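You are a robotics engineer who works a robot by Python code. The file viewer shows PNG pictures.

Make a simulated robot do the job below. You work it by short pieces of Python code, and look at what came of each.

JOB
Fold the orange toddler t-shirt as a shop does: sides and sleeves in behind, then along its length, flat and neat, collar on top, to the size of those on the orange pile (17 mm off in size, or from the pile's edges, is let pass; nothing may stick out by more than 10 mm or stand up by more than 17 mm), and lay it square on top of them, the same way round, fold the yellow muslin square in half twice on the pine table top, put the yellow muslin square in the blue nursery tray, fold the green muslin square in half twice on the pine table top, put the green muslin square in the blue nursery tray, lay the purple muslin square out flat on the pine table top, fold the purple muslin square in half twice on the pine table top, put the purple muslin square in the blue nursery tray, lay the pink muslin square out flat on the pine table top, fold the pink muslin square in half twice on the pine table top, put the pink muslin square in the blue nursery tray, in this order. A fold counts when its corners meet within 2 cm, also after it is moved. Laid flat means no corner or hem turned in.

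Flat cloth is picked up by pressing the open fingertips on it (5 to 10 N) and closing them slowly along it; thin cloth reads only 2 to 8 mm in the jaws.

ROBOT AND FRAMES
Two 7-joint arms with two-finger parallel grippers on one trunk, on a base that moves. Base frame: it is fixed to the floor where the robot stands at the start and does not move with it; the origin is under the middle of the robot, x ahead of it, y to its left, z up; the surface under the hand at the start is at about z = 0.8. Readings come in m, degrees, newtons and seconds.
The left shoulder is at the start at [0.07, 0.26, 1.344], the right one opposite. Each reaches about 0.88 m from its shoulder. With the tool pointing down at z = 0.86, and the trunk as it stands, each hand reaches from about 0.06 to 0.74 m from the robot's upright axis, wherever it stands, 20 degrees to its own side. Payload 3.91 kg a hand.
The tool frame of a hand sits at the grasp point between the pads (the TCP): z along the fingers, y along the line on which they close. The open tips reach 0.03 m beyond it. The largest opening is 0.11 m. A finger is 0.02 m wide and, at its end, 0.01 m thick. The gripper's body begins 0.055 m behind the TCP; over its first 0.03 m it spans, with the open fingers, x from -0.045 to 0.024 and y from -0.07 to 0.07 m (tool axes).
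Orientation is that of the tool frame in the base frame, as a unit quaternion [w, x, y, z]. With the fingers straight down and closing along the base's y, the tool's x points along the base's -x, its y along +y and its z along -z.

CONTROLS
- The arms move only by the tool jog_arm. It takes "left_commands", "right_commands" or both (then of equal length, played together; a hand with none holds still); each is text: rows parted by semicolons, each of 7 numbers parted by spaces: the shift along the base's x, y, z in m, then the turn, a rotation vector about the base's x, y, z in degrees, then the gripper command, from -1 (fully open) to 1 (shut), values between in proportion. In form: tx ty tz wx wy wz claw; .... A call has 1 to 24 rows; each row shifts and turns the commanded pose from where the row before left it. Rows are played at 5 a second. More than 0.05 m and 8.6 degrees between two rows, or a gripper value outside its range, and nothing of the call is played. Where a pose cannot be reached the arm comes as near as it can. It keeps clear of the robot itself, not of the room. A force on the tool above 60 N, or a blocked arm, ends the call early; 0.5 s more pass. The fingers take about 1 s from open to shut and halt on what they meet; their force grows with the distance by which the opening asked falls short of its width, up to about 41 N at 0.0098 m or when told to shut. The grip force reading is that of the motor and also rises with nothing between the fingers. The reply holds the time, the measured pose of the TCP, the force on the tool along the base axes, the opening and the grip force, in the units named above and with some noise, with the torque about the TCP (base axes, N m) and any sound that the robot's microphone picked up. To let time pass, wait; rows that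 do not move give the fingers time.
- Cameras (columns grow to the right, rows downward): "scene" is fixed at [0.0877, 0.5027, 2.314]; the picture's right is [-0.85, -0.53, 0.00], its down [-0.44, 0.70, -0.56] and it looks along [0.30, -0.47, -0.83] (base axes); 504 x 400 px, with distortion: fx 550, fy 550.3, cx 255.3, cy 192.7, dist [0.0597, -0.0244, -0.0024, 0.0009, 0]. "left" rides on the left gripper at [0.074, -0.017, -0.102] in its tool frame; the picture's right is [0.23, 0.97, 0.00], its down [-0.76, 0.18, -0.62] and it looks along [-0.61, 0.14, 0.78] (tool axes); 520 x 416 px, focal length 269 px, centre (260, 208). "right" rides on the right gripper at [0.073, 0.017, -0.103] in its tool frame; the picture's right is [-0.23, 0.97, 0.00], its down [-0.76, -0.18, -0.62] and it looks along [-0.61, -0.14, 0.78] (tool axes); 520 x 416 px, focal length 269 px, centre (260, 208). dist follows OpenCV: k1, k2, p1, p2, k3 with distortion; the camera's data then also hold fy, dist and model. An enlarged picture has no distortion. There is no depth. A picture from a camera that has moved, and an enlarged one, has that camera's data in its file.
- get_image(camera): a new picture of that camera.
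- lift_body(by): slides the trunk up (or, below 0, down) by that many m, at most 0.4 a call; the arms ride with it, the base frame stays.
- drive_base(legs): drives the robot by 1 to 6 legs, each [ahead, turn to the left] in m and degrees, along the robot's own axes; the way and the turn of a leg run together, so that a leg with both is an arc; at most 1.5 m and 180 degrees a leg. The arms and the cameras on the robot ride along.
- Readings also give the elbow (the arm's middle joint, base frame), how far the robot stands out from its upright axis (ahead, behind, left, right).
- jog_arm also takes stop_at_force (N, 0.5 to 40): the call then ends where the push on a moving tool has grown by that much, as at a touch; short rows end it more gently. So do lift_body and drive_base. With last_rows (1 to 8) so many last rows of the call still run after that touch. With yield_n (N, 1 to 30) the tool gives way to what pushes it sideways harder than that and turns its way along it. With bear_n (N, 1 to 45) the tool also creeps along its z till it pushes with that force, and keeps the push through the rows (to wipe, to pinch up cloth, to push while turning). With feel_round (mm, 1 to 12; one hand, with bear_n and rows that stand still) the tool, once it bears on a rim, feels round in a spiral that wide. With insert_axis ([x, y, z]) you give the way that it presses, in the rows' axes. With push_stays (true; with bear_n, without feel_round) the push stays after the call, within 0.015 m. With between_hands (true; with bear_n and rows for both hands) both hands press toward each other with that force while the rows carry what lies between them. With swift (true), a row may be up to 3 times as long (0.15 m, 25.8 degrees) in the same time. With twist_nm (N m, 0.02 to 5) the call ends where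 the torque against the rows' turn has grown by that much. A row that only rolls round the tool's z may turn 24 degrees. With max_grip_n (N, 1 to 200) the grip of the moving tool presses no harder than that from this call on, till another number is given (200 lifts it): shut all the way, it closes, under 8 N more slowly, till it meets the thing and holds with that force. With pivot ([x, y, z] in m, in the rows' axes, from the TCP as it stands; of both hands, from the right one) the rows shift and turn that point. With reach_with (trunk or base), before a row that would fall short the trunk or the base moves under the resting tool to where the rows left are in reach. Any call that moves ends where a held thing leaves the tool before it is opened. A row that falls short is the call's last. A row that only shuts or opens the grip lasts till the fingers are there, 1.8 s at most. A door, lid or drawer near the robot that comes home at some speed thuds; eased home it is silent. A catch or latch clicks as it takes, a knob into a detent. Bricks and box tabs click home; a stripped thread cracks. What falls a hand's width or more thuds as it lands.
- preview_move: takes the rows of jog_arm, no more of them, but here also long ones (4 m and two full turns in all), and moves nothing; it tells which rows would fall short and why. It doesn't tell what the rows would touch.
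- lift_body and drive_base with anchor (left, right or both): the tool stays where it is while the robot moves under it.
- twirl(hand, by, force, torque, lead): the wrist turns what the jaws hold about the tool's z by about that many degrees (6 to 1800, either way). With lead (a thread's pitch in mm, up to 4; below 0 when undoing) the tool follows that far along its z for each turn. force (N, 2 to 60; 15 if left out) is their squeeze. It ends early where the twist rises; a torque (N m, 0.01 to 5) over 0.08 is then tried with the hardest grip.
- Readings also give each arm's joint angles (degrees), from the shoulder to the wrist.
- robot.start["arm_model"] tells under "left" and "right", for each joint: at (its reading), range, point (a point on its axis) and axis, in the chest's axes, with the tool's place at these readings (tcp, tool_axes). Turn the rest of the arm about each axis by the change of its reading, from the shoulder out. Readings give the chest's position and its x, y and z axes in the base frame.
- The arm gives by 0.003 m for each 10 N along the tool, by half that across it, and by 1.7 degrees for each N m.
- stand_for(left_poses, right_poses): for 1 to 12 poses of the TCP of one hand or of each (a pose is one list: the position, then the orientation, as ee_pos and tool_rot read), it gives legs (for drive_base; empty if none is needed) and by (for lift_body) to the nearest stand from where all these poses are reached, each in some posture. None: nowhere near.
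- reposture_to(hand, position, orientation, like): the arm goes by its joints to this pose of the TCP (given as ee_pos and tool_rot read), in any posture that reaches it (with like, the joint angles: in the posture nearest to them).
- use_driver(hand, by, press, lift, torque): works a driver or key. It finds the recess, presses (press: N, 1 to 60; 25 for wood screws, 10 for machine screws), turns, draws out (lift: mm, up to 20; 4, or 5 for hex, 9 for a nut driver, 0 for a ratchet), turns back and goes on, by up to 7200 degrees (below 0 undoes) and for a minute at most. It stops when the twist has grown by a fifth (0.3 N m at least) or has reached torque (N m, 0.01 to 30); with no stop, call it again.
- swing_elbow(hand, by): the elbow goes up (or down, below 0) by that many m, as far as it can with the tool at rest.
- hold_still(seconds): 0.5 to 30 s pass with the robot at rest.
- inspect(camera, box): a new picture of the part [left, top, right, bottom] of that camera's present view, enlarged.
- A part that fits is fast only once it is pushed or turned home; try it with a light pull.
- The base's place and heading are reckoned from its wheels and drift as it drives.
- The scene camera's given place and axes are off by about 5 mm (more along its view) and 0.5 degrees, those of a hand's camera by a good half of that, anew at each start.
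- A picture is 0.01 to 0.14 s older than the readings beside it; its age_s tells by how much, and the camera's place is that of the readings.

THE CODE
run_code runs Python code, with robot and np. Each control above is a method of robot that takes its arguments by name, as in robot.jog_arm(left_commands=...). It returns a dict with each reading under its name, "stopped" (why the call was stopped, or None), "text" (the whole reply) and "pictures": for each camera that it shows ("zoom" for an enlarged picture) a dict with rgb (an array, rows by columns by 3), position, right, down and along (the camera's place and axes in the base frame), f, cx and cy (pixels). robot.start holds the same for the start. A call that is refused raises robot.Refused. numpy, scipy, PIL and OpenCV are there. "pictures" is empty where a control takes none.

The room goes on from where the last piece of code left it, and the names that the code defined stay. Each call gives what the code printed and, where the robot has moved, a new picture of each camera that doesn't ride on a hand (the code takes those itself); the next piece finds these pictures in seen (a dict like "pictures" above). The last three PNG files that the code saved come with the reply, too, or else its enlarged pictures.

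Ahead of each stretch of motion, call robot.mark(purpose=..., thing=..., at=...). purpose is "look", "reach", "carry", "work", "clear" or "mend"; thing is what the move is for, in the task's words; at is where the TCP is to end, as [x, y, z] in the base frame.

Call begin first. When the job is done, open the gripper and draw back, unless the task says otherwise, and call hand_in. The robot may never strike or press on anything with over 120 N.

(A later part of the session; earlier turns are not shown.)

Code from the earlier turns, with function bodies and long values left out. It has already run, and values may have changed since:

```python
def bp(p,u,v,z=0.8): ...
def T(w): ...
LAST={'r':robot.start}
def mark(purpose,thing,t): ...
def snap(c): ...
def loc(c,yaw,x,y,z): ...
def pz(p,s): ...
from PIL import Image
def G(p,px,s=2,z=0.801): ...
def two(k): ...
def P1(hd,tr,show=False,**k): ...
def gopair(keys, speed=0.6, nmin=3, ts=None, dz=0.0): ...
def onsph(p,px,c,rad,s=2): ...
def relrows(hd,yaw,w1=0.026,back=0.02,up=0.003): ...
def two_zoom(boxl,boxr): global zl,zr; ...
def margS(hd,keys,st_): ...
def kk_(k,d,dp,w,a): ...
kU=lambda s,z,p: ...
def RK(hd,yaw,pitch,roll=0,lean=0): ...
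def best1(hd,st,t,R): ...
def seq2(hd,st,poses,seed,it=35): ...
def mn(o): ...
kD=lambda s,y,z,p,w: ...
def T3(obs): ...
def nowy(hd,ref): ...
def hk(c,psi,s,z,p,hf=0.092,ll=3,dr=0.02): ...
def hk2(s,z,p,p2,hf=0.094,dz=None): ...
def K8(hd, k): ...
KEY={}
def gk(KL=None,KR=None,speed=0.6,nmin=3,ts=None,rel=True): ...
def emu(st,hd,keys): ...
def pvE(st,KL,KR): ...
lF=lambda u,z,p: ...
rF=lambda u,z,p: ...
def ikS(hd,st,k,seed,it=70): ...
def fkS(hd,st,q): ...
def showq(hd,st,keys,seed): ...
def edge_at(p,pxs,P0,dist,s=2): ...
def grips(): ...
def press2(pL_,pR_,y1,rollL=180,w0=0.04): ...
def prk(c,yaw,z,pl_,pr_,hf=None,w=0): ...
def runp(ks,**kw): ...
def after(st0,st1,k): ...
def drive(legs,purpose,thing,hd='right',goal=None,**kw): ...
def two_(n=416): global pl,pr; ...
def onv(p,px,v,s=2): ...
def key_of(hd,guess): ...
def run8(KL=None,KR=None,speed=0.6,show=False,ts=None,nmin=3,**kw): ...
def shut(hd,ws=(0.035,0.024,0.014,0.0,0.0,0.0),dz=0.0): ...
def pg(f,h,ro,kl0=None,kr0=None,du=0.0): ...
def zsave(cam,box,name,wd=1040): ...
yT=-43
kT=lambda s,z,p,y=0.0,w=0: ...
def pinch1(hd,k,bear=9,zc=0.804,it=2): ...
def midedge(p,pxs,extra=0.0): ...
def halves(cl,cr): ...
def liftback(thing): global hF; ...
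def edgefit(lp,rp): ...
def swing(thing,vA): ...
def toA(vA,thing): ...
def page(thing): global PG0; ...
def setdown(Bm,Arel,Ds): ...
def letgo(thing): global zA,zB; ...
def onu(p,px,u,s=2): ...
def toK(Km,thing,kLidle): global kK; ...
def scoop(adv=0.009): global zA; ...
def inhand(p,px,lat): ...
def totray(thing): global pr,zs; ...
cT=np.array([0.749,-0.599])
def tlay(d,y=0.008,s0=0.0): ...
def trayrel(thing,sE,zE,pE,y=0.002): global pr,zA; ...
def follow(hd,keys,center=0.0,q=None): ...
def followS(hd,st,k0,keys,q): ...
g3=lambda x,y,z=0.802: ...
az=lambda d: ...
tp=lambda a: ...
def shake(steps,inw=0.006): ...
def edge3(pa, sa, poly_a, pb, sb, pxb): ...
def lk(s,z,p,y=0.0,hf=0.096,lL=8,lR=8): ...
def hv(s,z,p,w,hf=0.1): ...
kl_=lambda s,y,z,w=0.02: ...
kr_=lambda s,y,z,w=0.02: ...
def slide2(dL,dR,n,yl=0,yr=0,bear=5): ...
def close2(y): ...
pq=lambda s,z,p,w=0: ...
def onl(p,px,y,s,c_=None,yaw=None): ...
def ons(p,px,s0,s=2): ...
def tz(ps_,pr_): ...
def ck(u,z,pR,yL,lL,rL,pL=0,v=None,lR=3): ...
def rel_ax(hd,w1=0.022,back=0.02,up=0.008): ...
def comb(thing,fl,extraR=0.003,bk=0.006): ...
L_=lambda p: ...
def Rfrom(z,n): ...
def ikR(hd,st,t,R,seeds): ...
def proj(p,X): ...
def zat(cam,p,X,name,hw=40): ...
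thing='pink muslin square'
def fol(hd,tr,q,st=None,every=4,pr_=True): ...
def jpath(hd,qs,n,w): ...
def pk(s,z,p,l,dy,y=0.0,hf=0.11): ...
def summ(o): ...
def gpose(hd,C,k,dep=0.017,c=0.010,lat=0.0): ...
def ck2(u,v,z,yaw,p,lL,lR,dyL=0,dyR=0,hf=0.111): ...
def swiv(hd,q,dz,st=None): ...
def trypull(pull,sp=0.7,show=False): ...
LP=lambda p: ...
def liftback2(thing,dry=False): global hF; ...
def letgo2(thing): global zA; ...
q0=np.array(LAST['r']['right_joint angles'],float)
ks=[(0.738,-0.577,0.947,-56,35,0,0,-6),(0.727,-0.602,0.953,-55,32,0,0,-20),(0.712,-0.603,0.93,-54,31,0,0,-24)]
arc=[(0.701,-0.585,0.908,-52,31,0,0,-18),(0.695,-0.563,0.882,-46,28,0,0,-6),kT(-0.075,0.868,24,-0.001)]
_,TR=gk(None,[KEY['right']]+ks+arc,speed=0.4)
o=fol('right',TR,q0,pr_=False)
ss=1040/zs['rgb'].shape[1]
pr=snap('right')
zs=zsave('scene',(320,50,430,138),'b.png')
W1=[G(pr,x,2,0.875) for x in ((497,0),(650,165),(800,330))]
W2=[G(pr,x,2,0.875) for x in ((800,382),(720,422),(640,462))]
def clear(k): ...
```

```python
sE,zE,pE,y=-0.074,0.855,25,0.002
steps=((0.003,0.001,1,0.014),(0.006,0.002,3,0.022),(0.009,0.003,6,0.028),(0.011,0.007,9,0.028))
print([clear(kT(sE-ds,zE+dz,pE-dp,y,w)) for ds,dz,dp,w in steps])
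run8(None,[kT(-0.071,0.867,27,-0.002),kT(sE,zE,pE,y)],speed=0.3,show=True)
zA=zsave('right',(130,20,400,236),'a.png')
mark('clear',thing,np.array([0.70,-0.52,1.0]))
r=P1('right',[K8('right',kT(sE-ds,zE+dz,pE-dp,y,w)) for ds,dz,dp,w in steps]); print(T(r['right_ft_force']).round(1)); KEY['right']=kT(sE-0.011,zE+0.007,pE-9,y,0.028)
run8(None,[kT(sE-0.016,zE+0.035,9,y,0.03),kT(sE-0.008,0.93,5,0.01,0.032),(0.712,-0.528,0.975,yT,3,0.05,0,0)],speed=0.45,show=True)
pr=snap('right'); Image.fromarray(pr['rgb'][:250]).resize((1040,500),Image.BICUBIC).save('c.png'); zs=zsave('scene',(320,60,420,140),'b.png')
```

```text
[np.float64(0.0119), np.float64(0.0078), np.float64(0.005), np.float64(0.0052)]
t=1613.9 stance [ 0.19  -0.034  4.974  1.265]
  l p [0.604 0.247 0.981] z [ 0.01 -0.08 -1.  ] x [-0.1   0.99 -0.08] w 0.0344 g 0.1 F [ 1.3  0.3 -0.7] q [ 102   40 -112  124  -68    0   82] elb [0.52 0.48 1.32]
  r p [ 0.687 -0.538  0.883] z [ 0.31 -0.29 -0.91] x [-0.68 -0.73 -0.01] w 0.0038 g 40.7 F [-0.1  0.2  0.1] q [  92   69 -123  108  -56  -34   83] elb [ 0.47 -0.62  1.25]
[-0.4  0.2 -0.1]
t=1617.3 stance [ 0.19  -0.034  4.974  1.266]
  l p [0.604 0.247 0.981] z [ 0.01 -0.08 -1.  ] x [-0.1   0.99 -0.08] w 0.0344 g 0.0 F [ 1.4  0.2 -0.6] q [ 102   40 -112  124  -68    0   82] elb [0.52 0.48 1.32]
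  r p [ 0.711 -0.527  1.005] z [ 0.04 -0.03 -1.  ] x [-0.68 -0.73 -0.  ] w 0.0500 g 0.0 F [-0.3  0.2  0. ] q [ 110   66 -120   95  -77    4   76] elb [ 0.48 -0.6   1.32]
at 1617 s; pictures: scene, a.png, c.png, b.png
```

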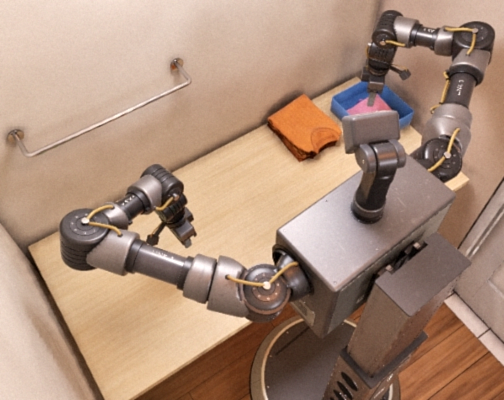

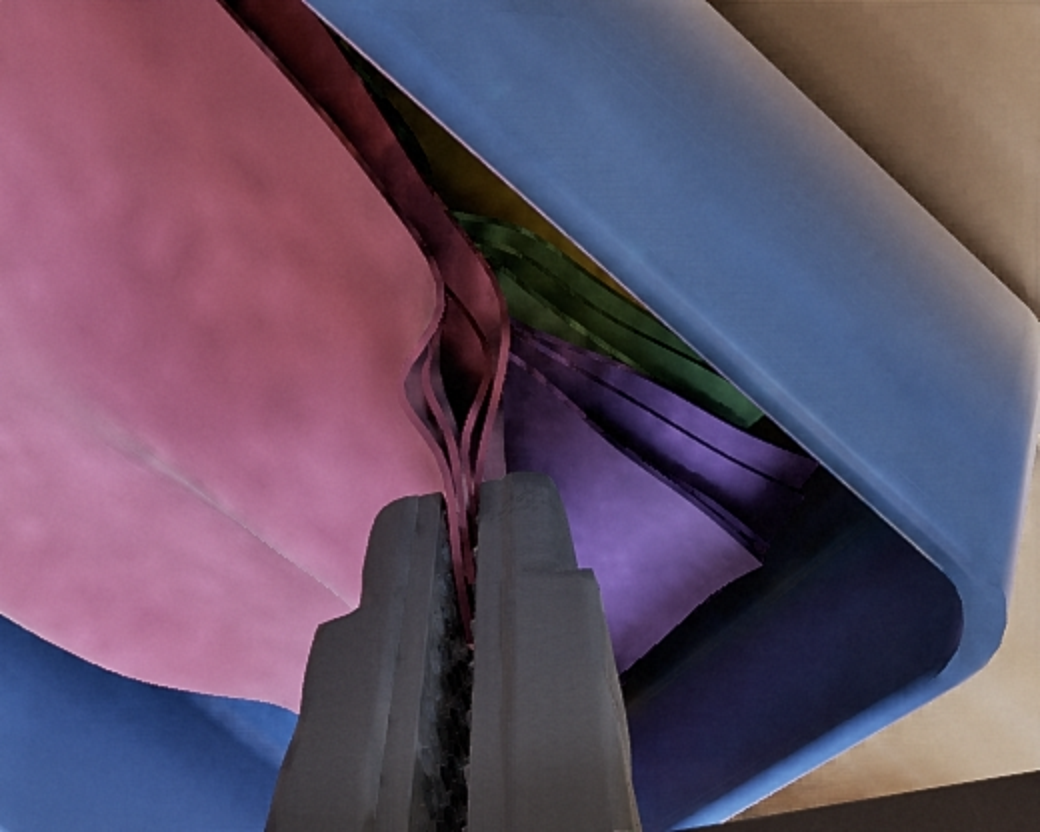

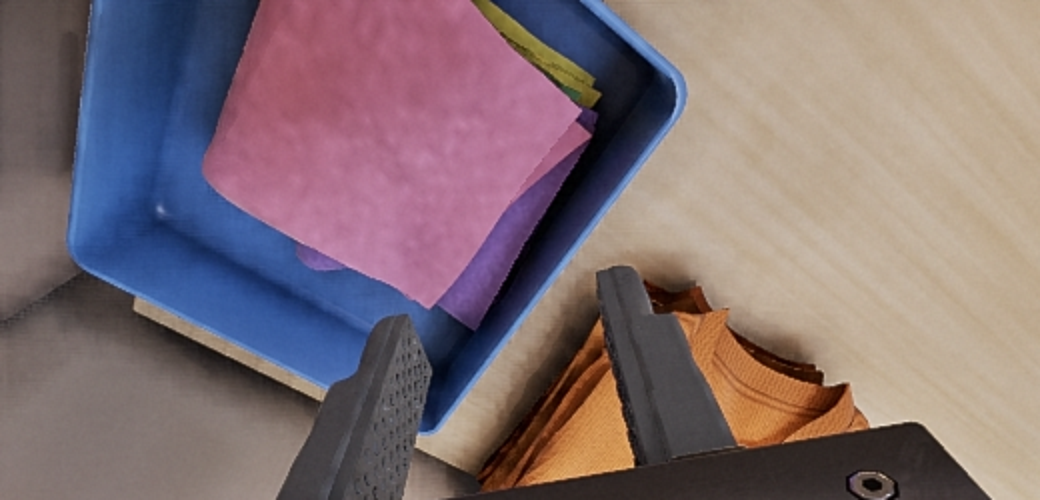

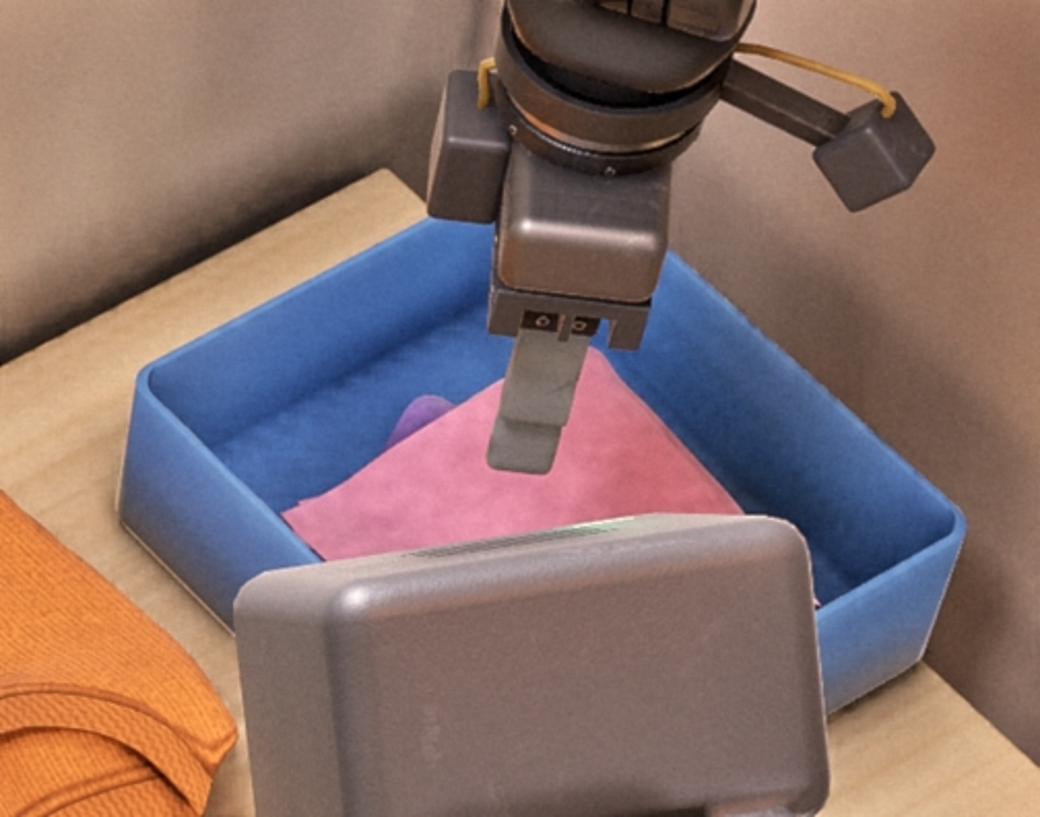

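```python
z1=zsave('right',(250,25,330,89),'a.png')
```

```text
at 1617 s; pictures: a.png
```

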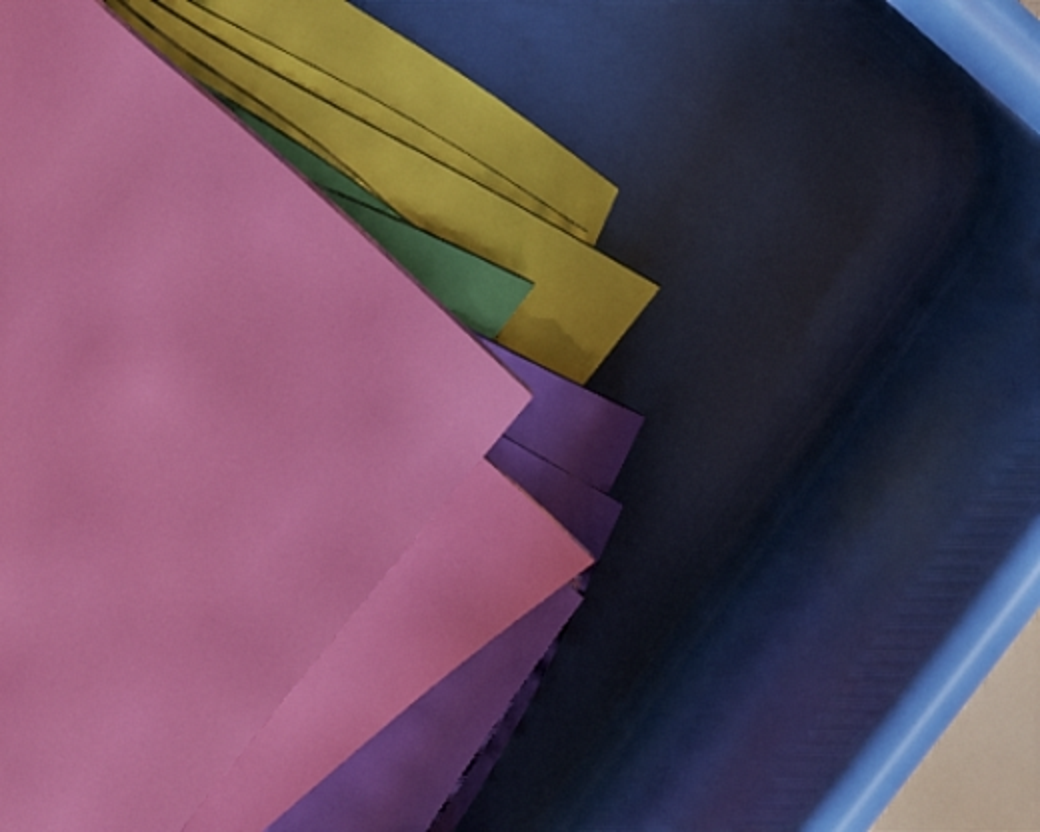

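```python
pr0=snap('right'); Image.fromarray(pr0['rgb']).resize((1040,832),Image.BICUBIC).save('c.png')
A=T(bp(z1,*pz((531,397),1040/z1['rgb'].shape[1]),0.85));B=T(bp(z1,*pz((594,560),1040/z1['rgb'].shape[1]),0.85));print(A,B,np.linalg.norm(A-B))
z1b=zsave('right',(175,122,255,186),'b.png')
print(KEY)
K=[(0.655,-0.48,0.995,-42,11,0.07,2,0)]
L_,R_=gk(None,[KEY['right']]+K)
```

```text
[ 0.674 -0.527  0.85 ] [ 0.679 -0.518  0.85 ] 0.010590624446615057
{'left': (np.float64(0.6016702595073081), np.float64(0.24444702945896232), np.float64(0.95), np.float64(5.6374648318585585), 0, 0.035, 5, 0), 'right': (0.712, -0.528, 0.975, -43, 3, 0.05, 0, 0)}
at 1617 s; pictures: c.png, b.png
```

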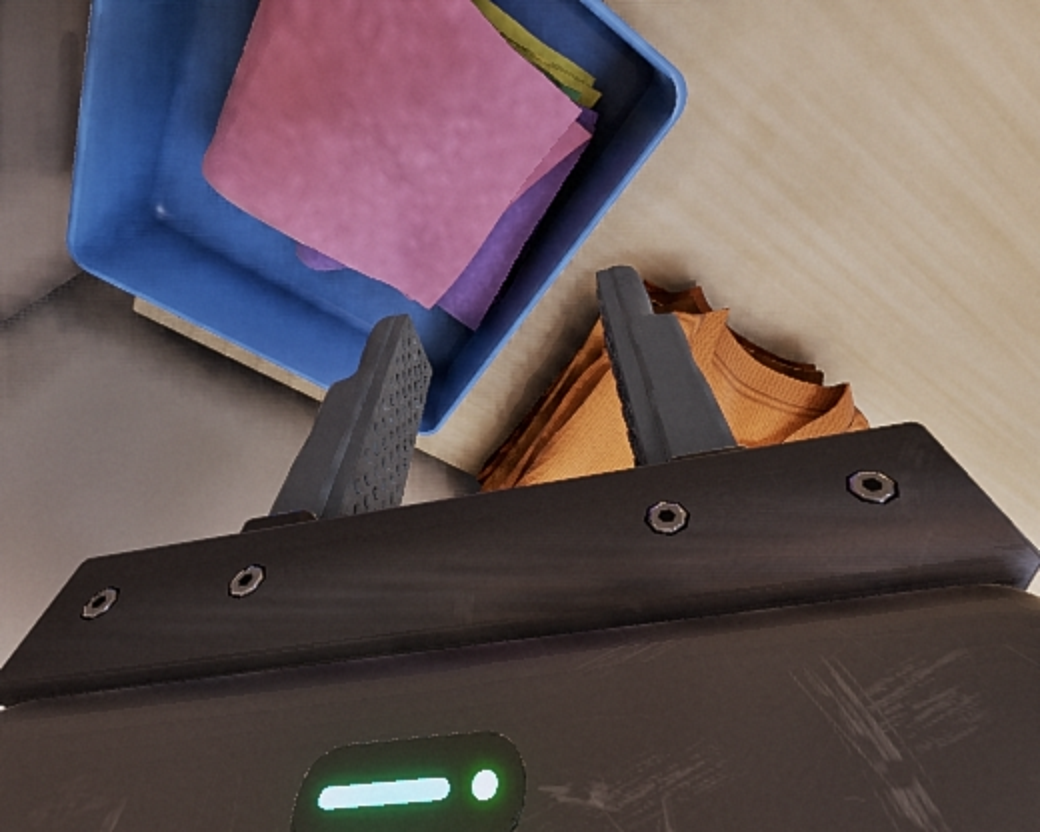

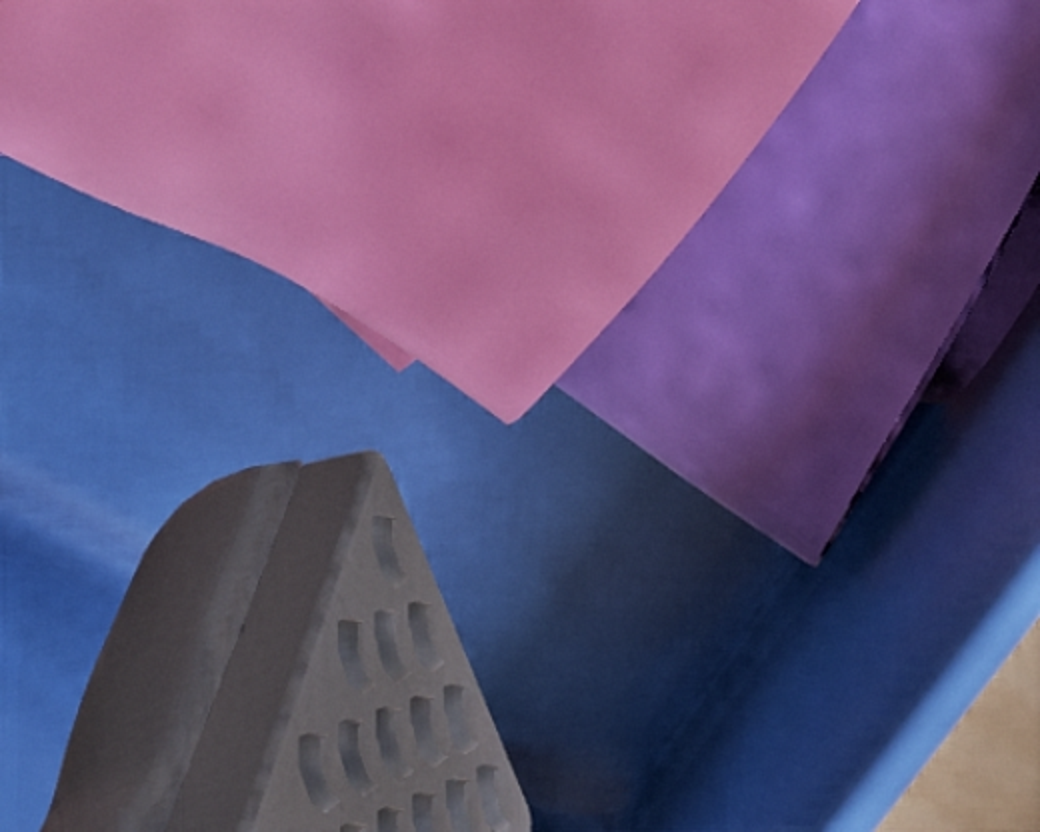

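```python
r=robot.get_image(camera='scene')
print([k for k in r.keys()])
```

```text
['stopped', 'text', 'taken', 'pictures']
at 1617 s; pictures: none, as the robot has not moved
```

```python
print([k for k in LAST['r'].keys()])
q=[LAST['r'][k] for k in LAST['r'] if 'right' in k and 'joint' in k][0]
K1=(0.655,-0.47,0.995,-42,11,0.07,2,0); K2=(0.58,-0.30,1.0,-25,8,0.11,2,0)
L_,R_=gk(None,[KEY['right'],K1,K2])
o=fol('right',R_,q,pr_=True); print(summ(o))
```

```text
['stopped', 'text', 'time', 'left_ee_pos', 'left_tool_rot', 'left_ft_force', 'left_wrist_torque', 'left_grip_width', 'left_gripper_force', 'left_joint angles', 'left_elbow', 'right_ee_pos', 'right_tool_rot', 'right_ft_force', 'right_wrist_torque', 'right_grip_width', 'right_gripper_force', 'right_joint angles', 'right_elbow', 'trunk travel left (down, up)', 'robot x, y, heading', 'stands out', 'chest position', 'chest axes', 'pictures', 'arm_model', "left joints allow a turn about the tool's z of", "right joints allow a turn about the tool's z of", 'left_mean force', 'right_mean force', 'left hand out of reach, approached as far as the arm can', 'right hand out of reach, approached as far as the arm can', 'stopped in row 7 (right hand)', 'stopped in row 3 (right hand)', 'stopped in row 5 (left hand)']
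0 tip [ 0.7  -0.52  0.98] [ 111.   67. -120.  100.  -78.    2.   79.] elb [ 0.48 -0.61  1.32] w [ 0.69 -0.51  1.2 ] cam [ 0.64 -0.57  1.11] e0.000
4 tip [ 0.64 -0.45  1.  ] [ 115.   69. -118.  128.  -82.   -7.  103.] elb [ 0.47 -0.61  1.32] w [ 0.61 -0.43  1.21] cam [ 0.57 -0.49  1.12] e0.000
8 tip [ 0.59 -0.35  1.  ] [ 132.   44. -147.  144.  -56.  -11.  122.] elb [ 0.53 -0.52  1.43] w [ 0.56 -0.34  1.22] cam [ 0.53 -0.41  1.13] e0.001
11 tip [ 0.58 -0.3   1.  ] [ 131.   34. -147.  144.  -48.   -8.  123.] elb [ 0.56 -0.46  1.46] w [ 0.56 -0.29  1.22] cam [ 0.53 -0.36  1.13] e0.010
elb v -0.620..-0.459 zmin 1.32 | wrist v max -0.294 zmin 1.20 | e 0.010 | margin 0 | end [ 131.   34. -147.  144.  -48.   -8.  123.]
at 1617 s; pictures: none, as the robot has not moved
```

```python
K1=(0.655,-0.46,0.995,-41,11,0.10,2,0)
kl=KEY['left']; KL1=(kl[0]-0.03,kl[1],kl[2]+0.04,kl[3],0,0.10,5,0)
L_,R_=gk([kl,KL1],[KEY['right'],K1]); print(summ(fol('right',R_,q,pr_=False)))
ql=LAST['r']['left_joint angles']; print(summ(fol('left',L_,ql,pr_=False)))
mark('clear','pink muslin square',np.array(K1[:3])+[0,0,0.03])
r=run8([KL1],[K1],speed=0.6,show=True,nmin=5)
pr1=snap('right'); Image.fromarray(pr1['rgb']).resize((1040,832),Image.BICUBIC).save('c.png')
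z2=zat('right',pr1,(0.676,-0.522,0.85),'a.png')
z2b=zat('right',pr1,T(bp(z1b,*pz((510,422),1040/z1b['rgb'].shape[1]),0.85)),'b.png')
```

```text
elb v -0.616..-0.609 zmin 1.32 | wrist v max -0.438 zmin 1.20 | e 0.000 | margin 3 | end [ 115.   69. -118.  125.  -81.   -7.  100.]
elb v 0.480..0.489 zmin 1.32 | wrist v max 0.264 zmin 1.18 | e 0.000 | margin 11 | end [ 107.   42. -111.  133.  -70.    3.   90.]
t=1619.6 stance [ 0.191 -0.034  4.974  1.267]
  l p [0.571 0.248 1.02 ] z [ 0.01 -0.09 -1.  ] x [-0.1   0.99 -0.09] w 0.1003 g 0.1 F [ 1.4  0.2 -0.8] q [ 107   43 -110  133  -70    3   90] elb [0.5  0.49 1.34]
  r p [ 0.65  -0.458  1.024] z [ 0.17 -0.1  -0.98] x [-0.65 -0.76 -0.03] w 0.1003 g 0.1 F [-0.3  0.3 -0.1] q [ 119   68 -124  125  -78   -7  100] elb [ 0.47 -0.61  1.33]
[220.  51.]
[162. 131.]
at 1620 s; pictures: scene, c.png, a.png, b.png
```

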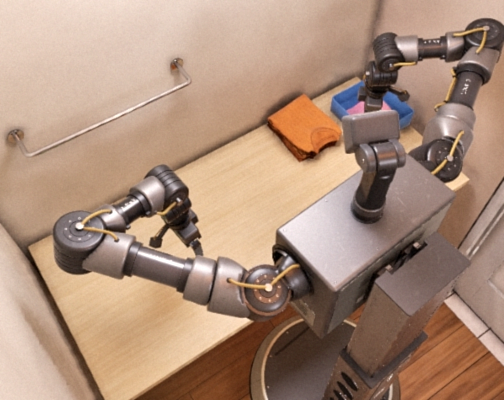

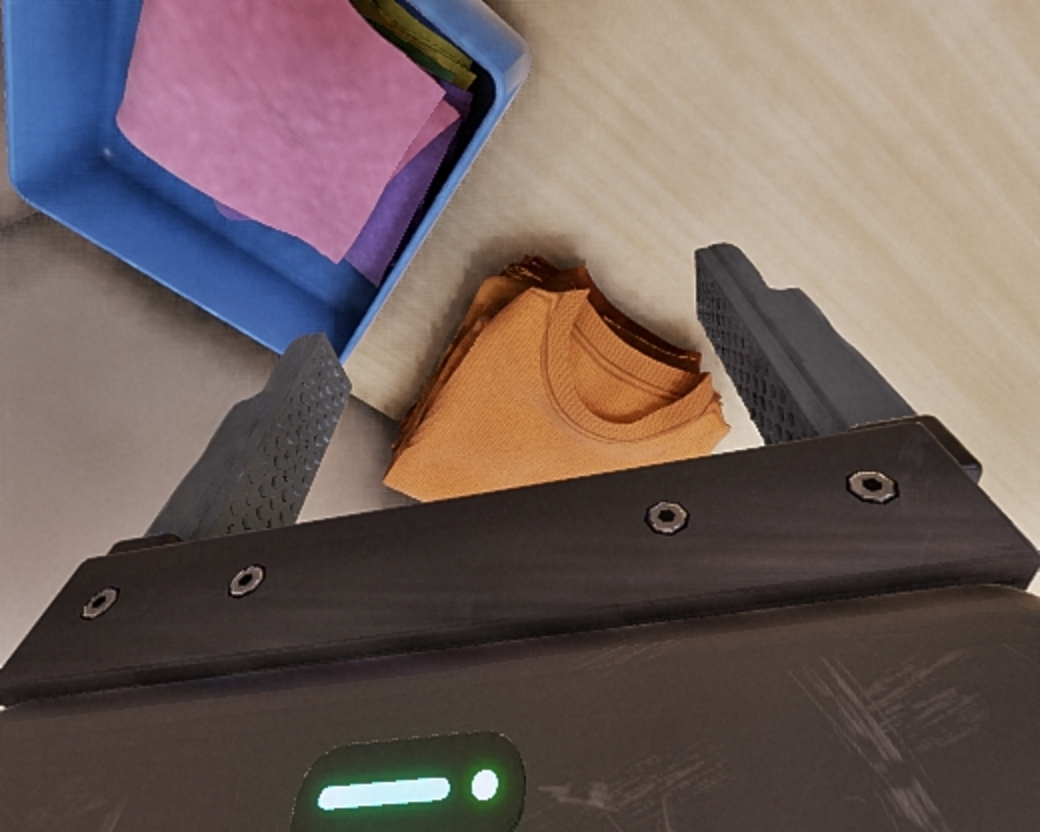

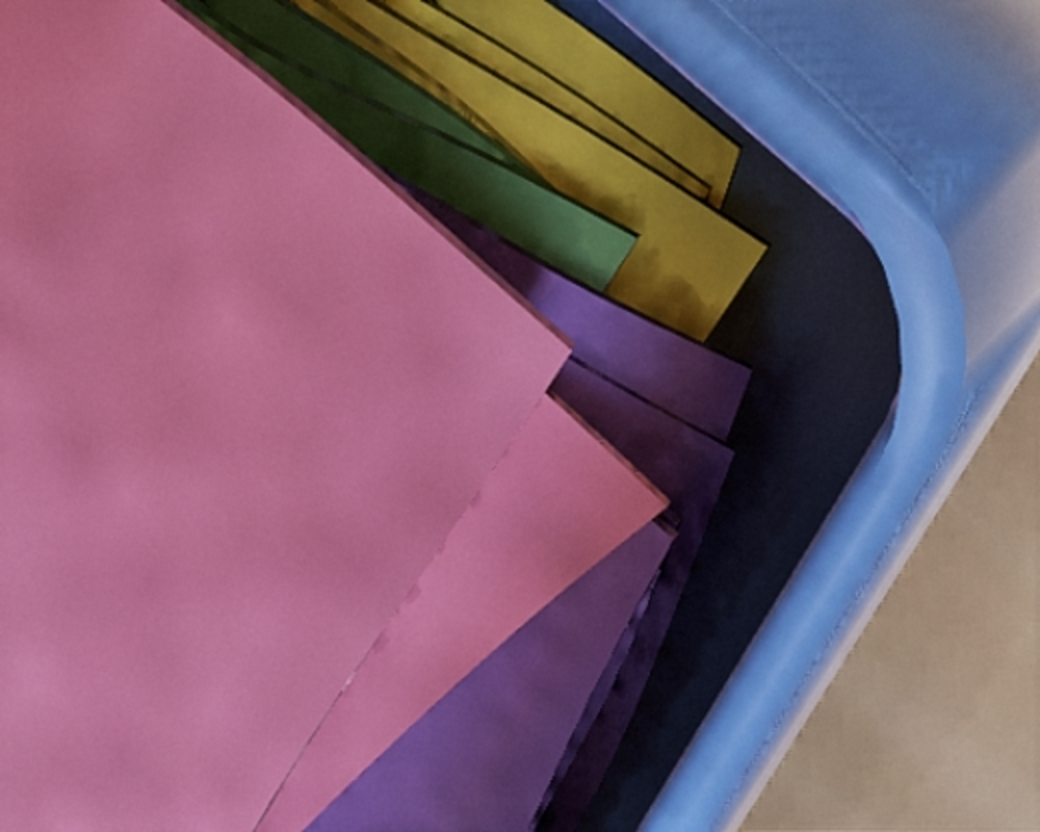

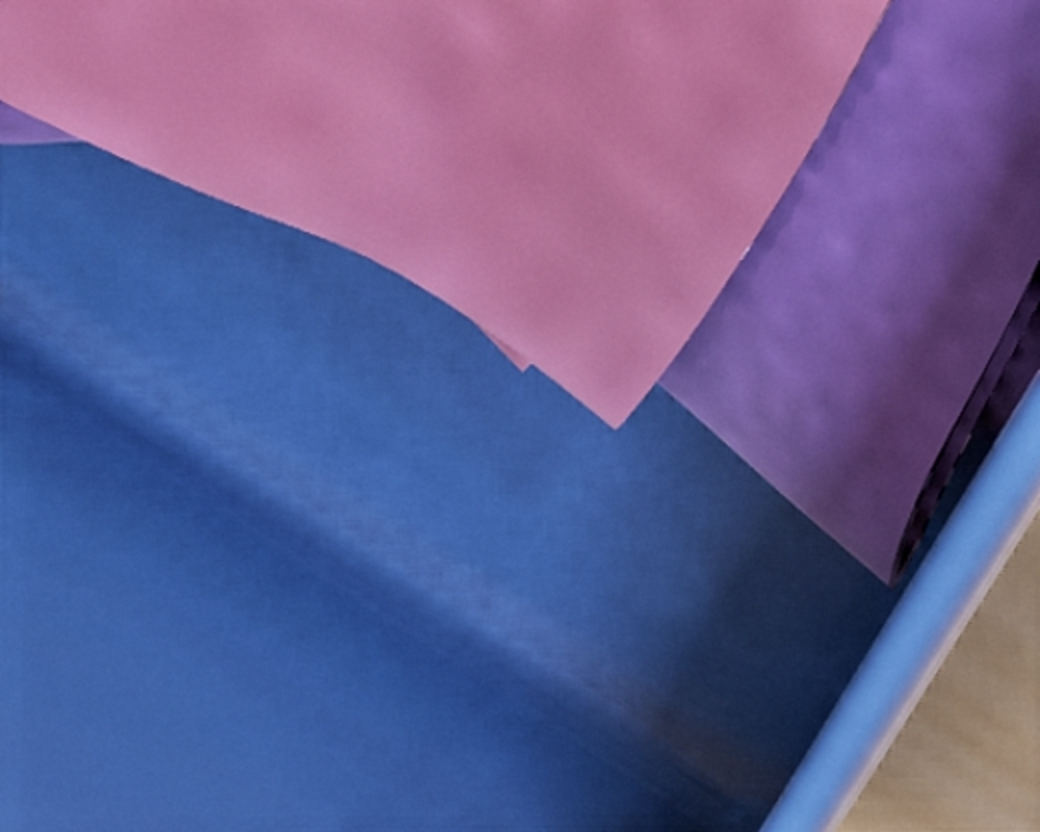

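```python
def S(z): return 1040/z['rgb'].shape[1]
P={}
for n,a,b,za,zb in (('pinkTop',(531,397),(571,349),z1,z2),('pinkLow',(594,560),(669,506),z1,z2),('pur1',(643,416),(751,370),z1,z2),('pur2',(621,507),(733,452),z1,z2),('pur3',(583,598),(674,535),z1,z2),('y1',(618,189),(741,147),z1,z2),('y2',(659,288),(768,245),z1,z2),('g',(534,283),(639,236),z1,z2),('lobe1',(510,423),(617,429),z1b,z2b),('lobe2',(401,372),(524,372),z1b,z2b)):
    X,e=T3([(za,a,S(za)),(zb,b,S(zb))]); P[n]=X; print(n,X,e)
d=lambda a,b: round(1000*np.linalg.norm(P[a]-P[b]),1)
print('pink',d('pinkTop','pinkLow'),'lobes',d('lobe1','lobe2'),'purple',d('pur1','pur2'),d('pur1','pur3'),d('pur2','pur3'),'yellow',d('y1','y2'))
zs=zsave('scene',(255,70,415,170),'a.png')
zr=zsave('right',(180,115,380,260),'b.png')
```

```text
pinkTop [ 0.676 -0.524  0.833] [0. 0.]
pinkLow [ 0.683 -0.513  0.827] [0. 0.]
pur1 [ 0.675 -0.514  0.815] [0. 0.]
pur2 [ 0.68  -0.512  0.817] [0. 0.]
pur3 [ 0.685 -0.512  0.825] [0. 0.]
y1 [ 0.665 -0.524  0.807] [0. 0.]
y2 [ 0.668 -0.518  0.811] [0. 0.]
g [ 0.673 -0.526  0.815] [0. 0.]
lobe1 [ 0.809 -0.534  0.824] [0. 0.]
lobe2 [ 0.812 -0.544  0.822] [0. 0.]
pink 13.7 lobes 10.9 purple 5.9 14.4 9.5 yellow 7.8
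at 1620 s; pictures: a.png, b.png
```

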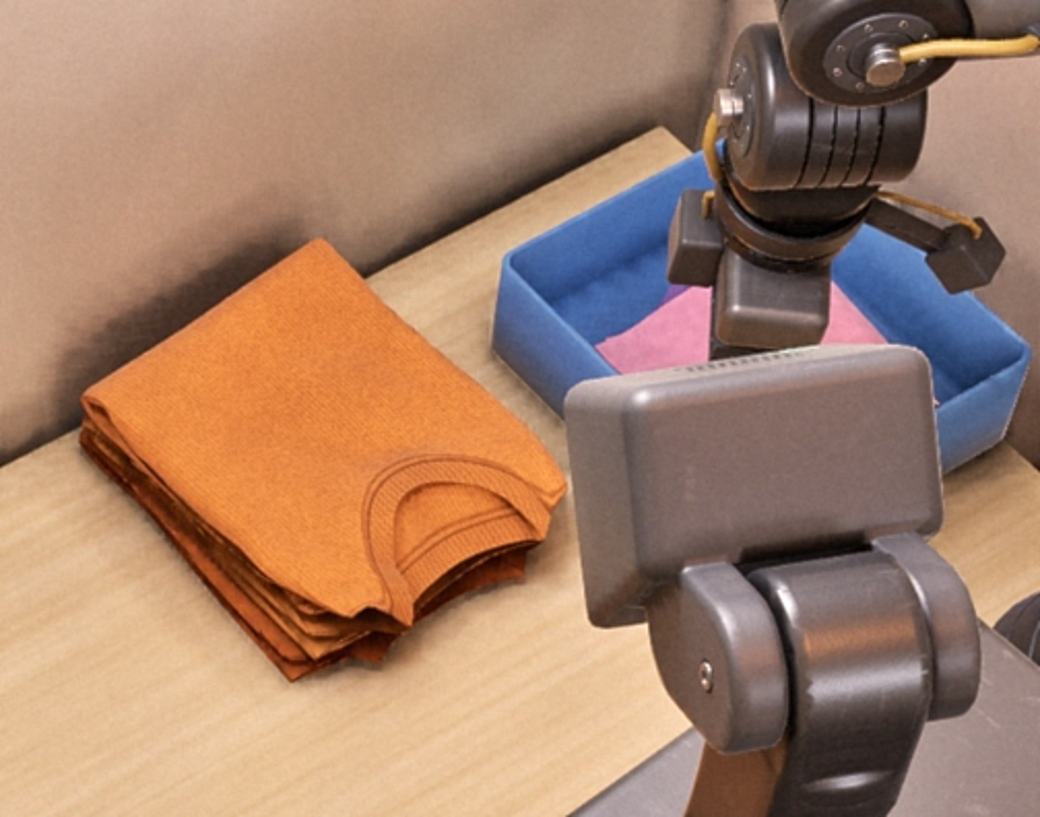

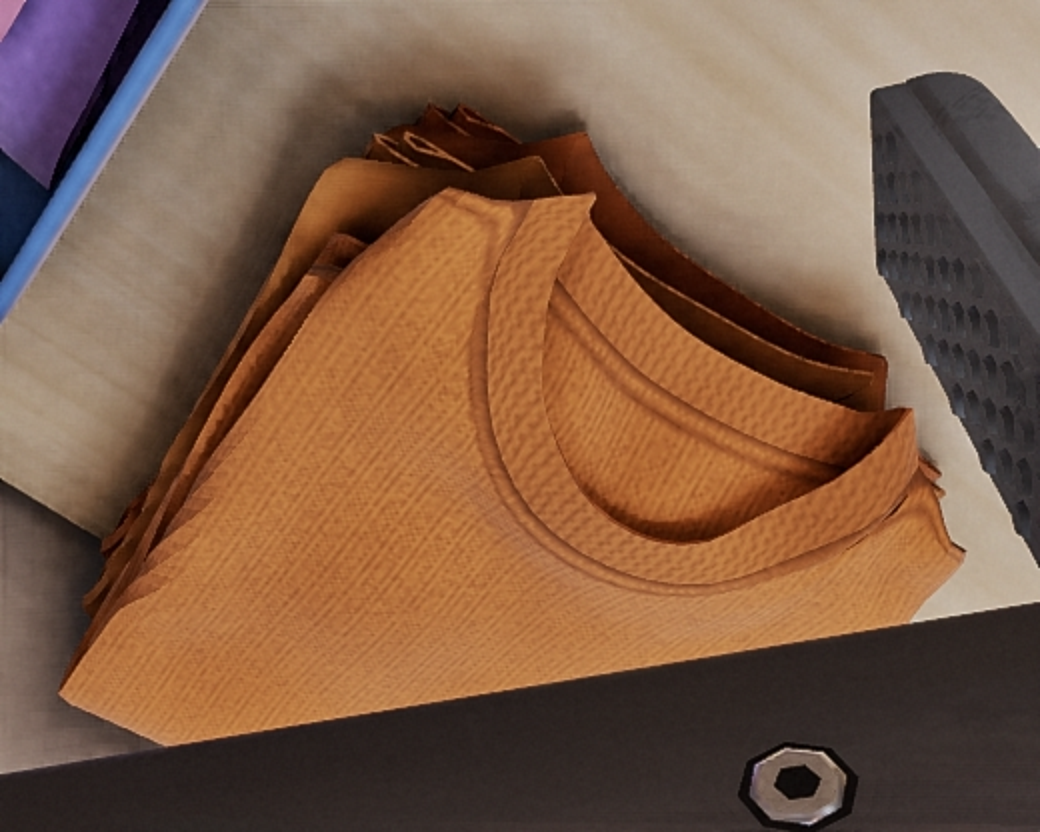

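Request:
hand_in()

```text
Handed in.
```

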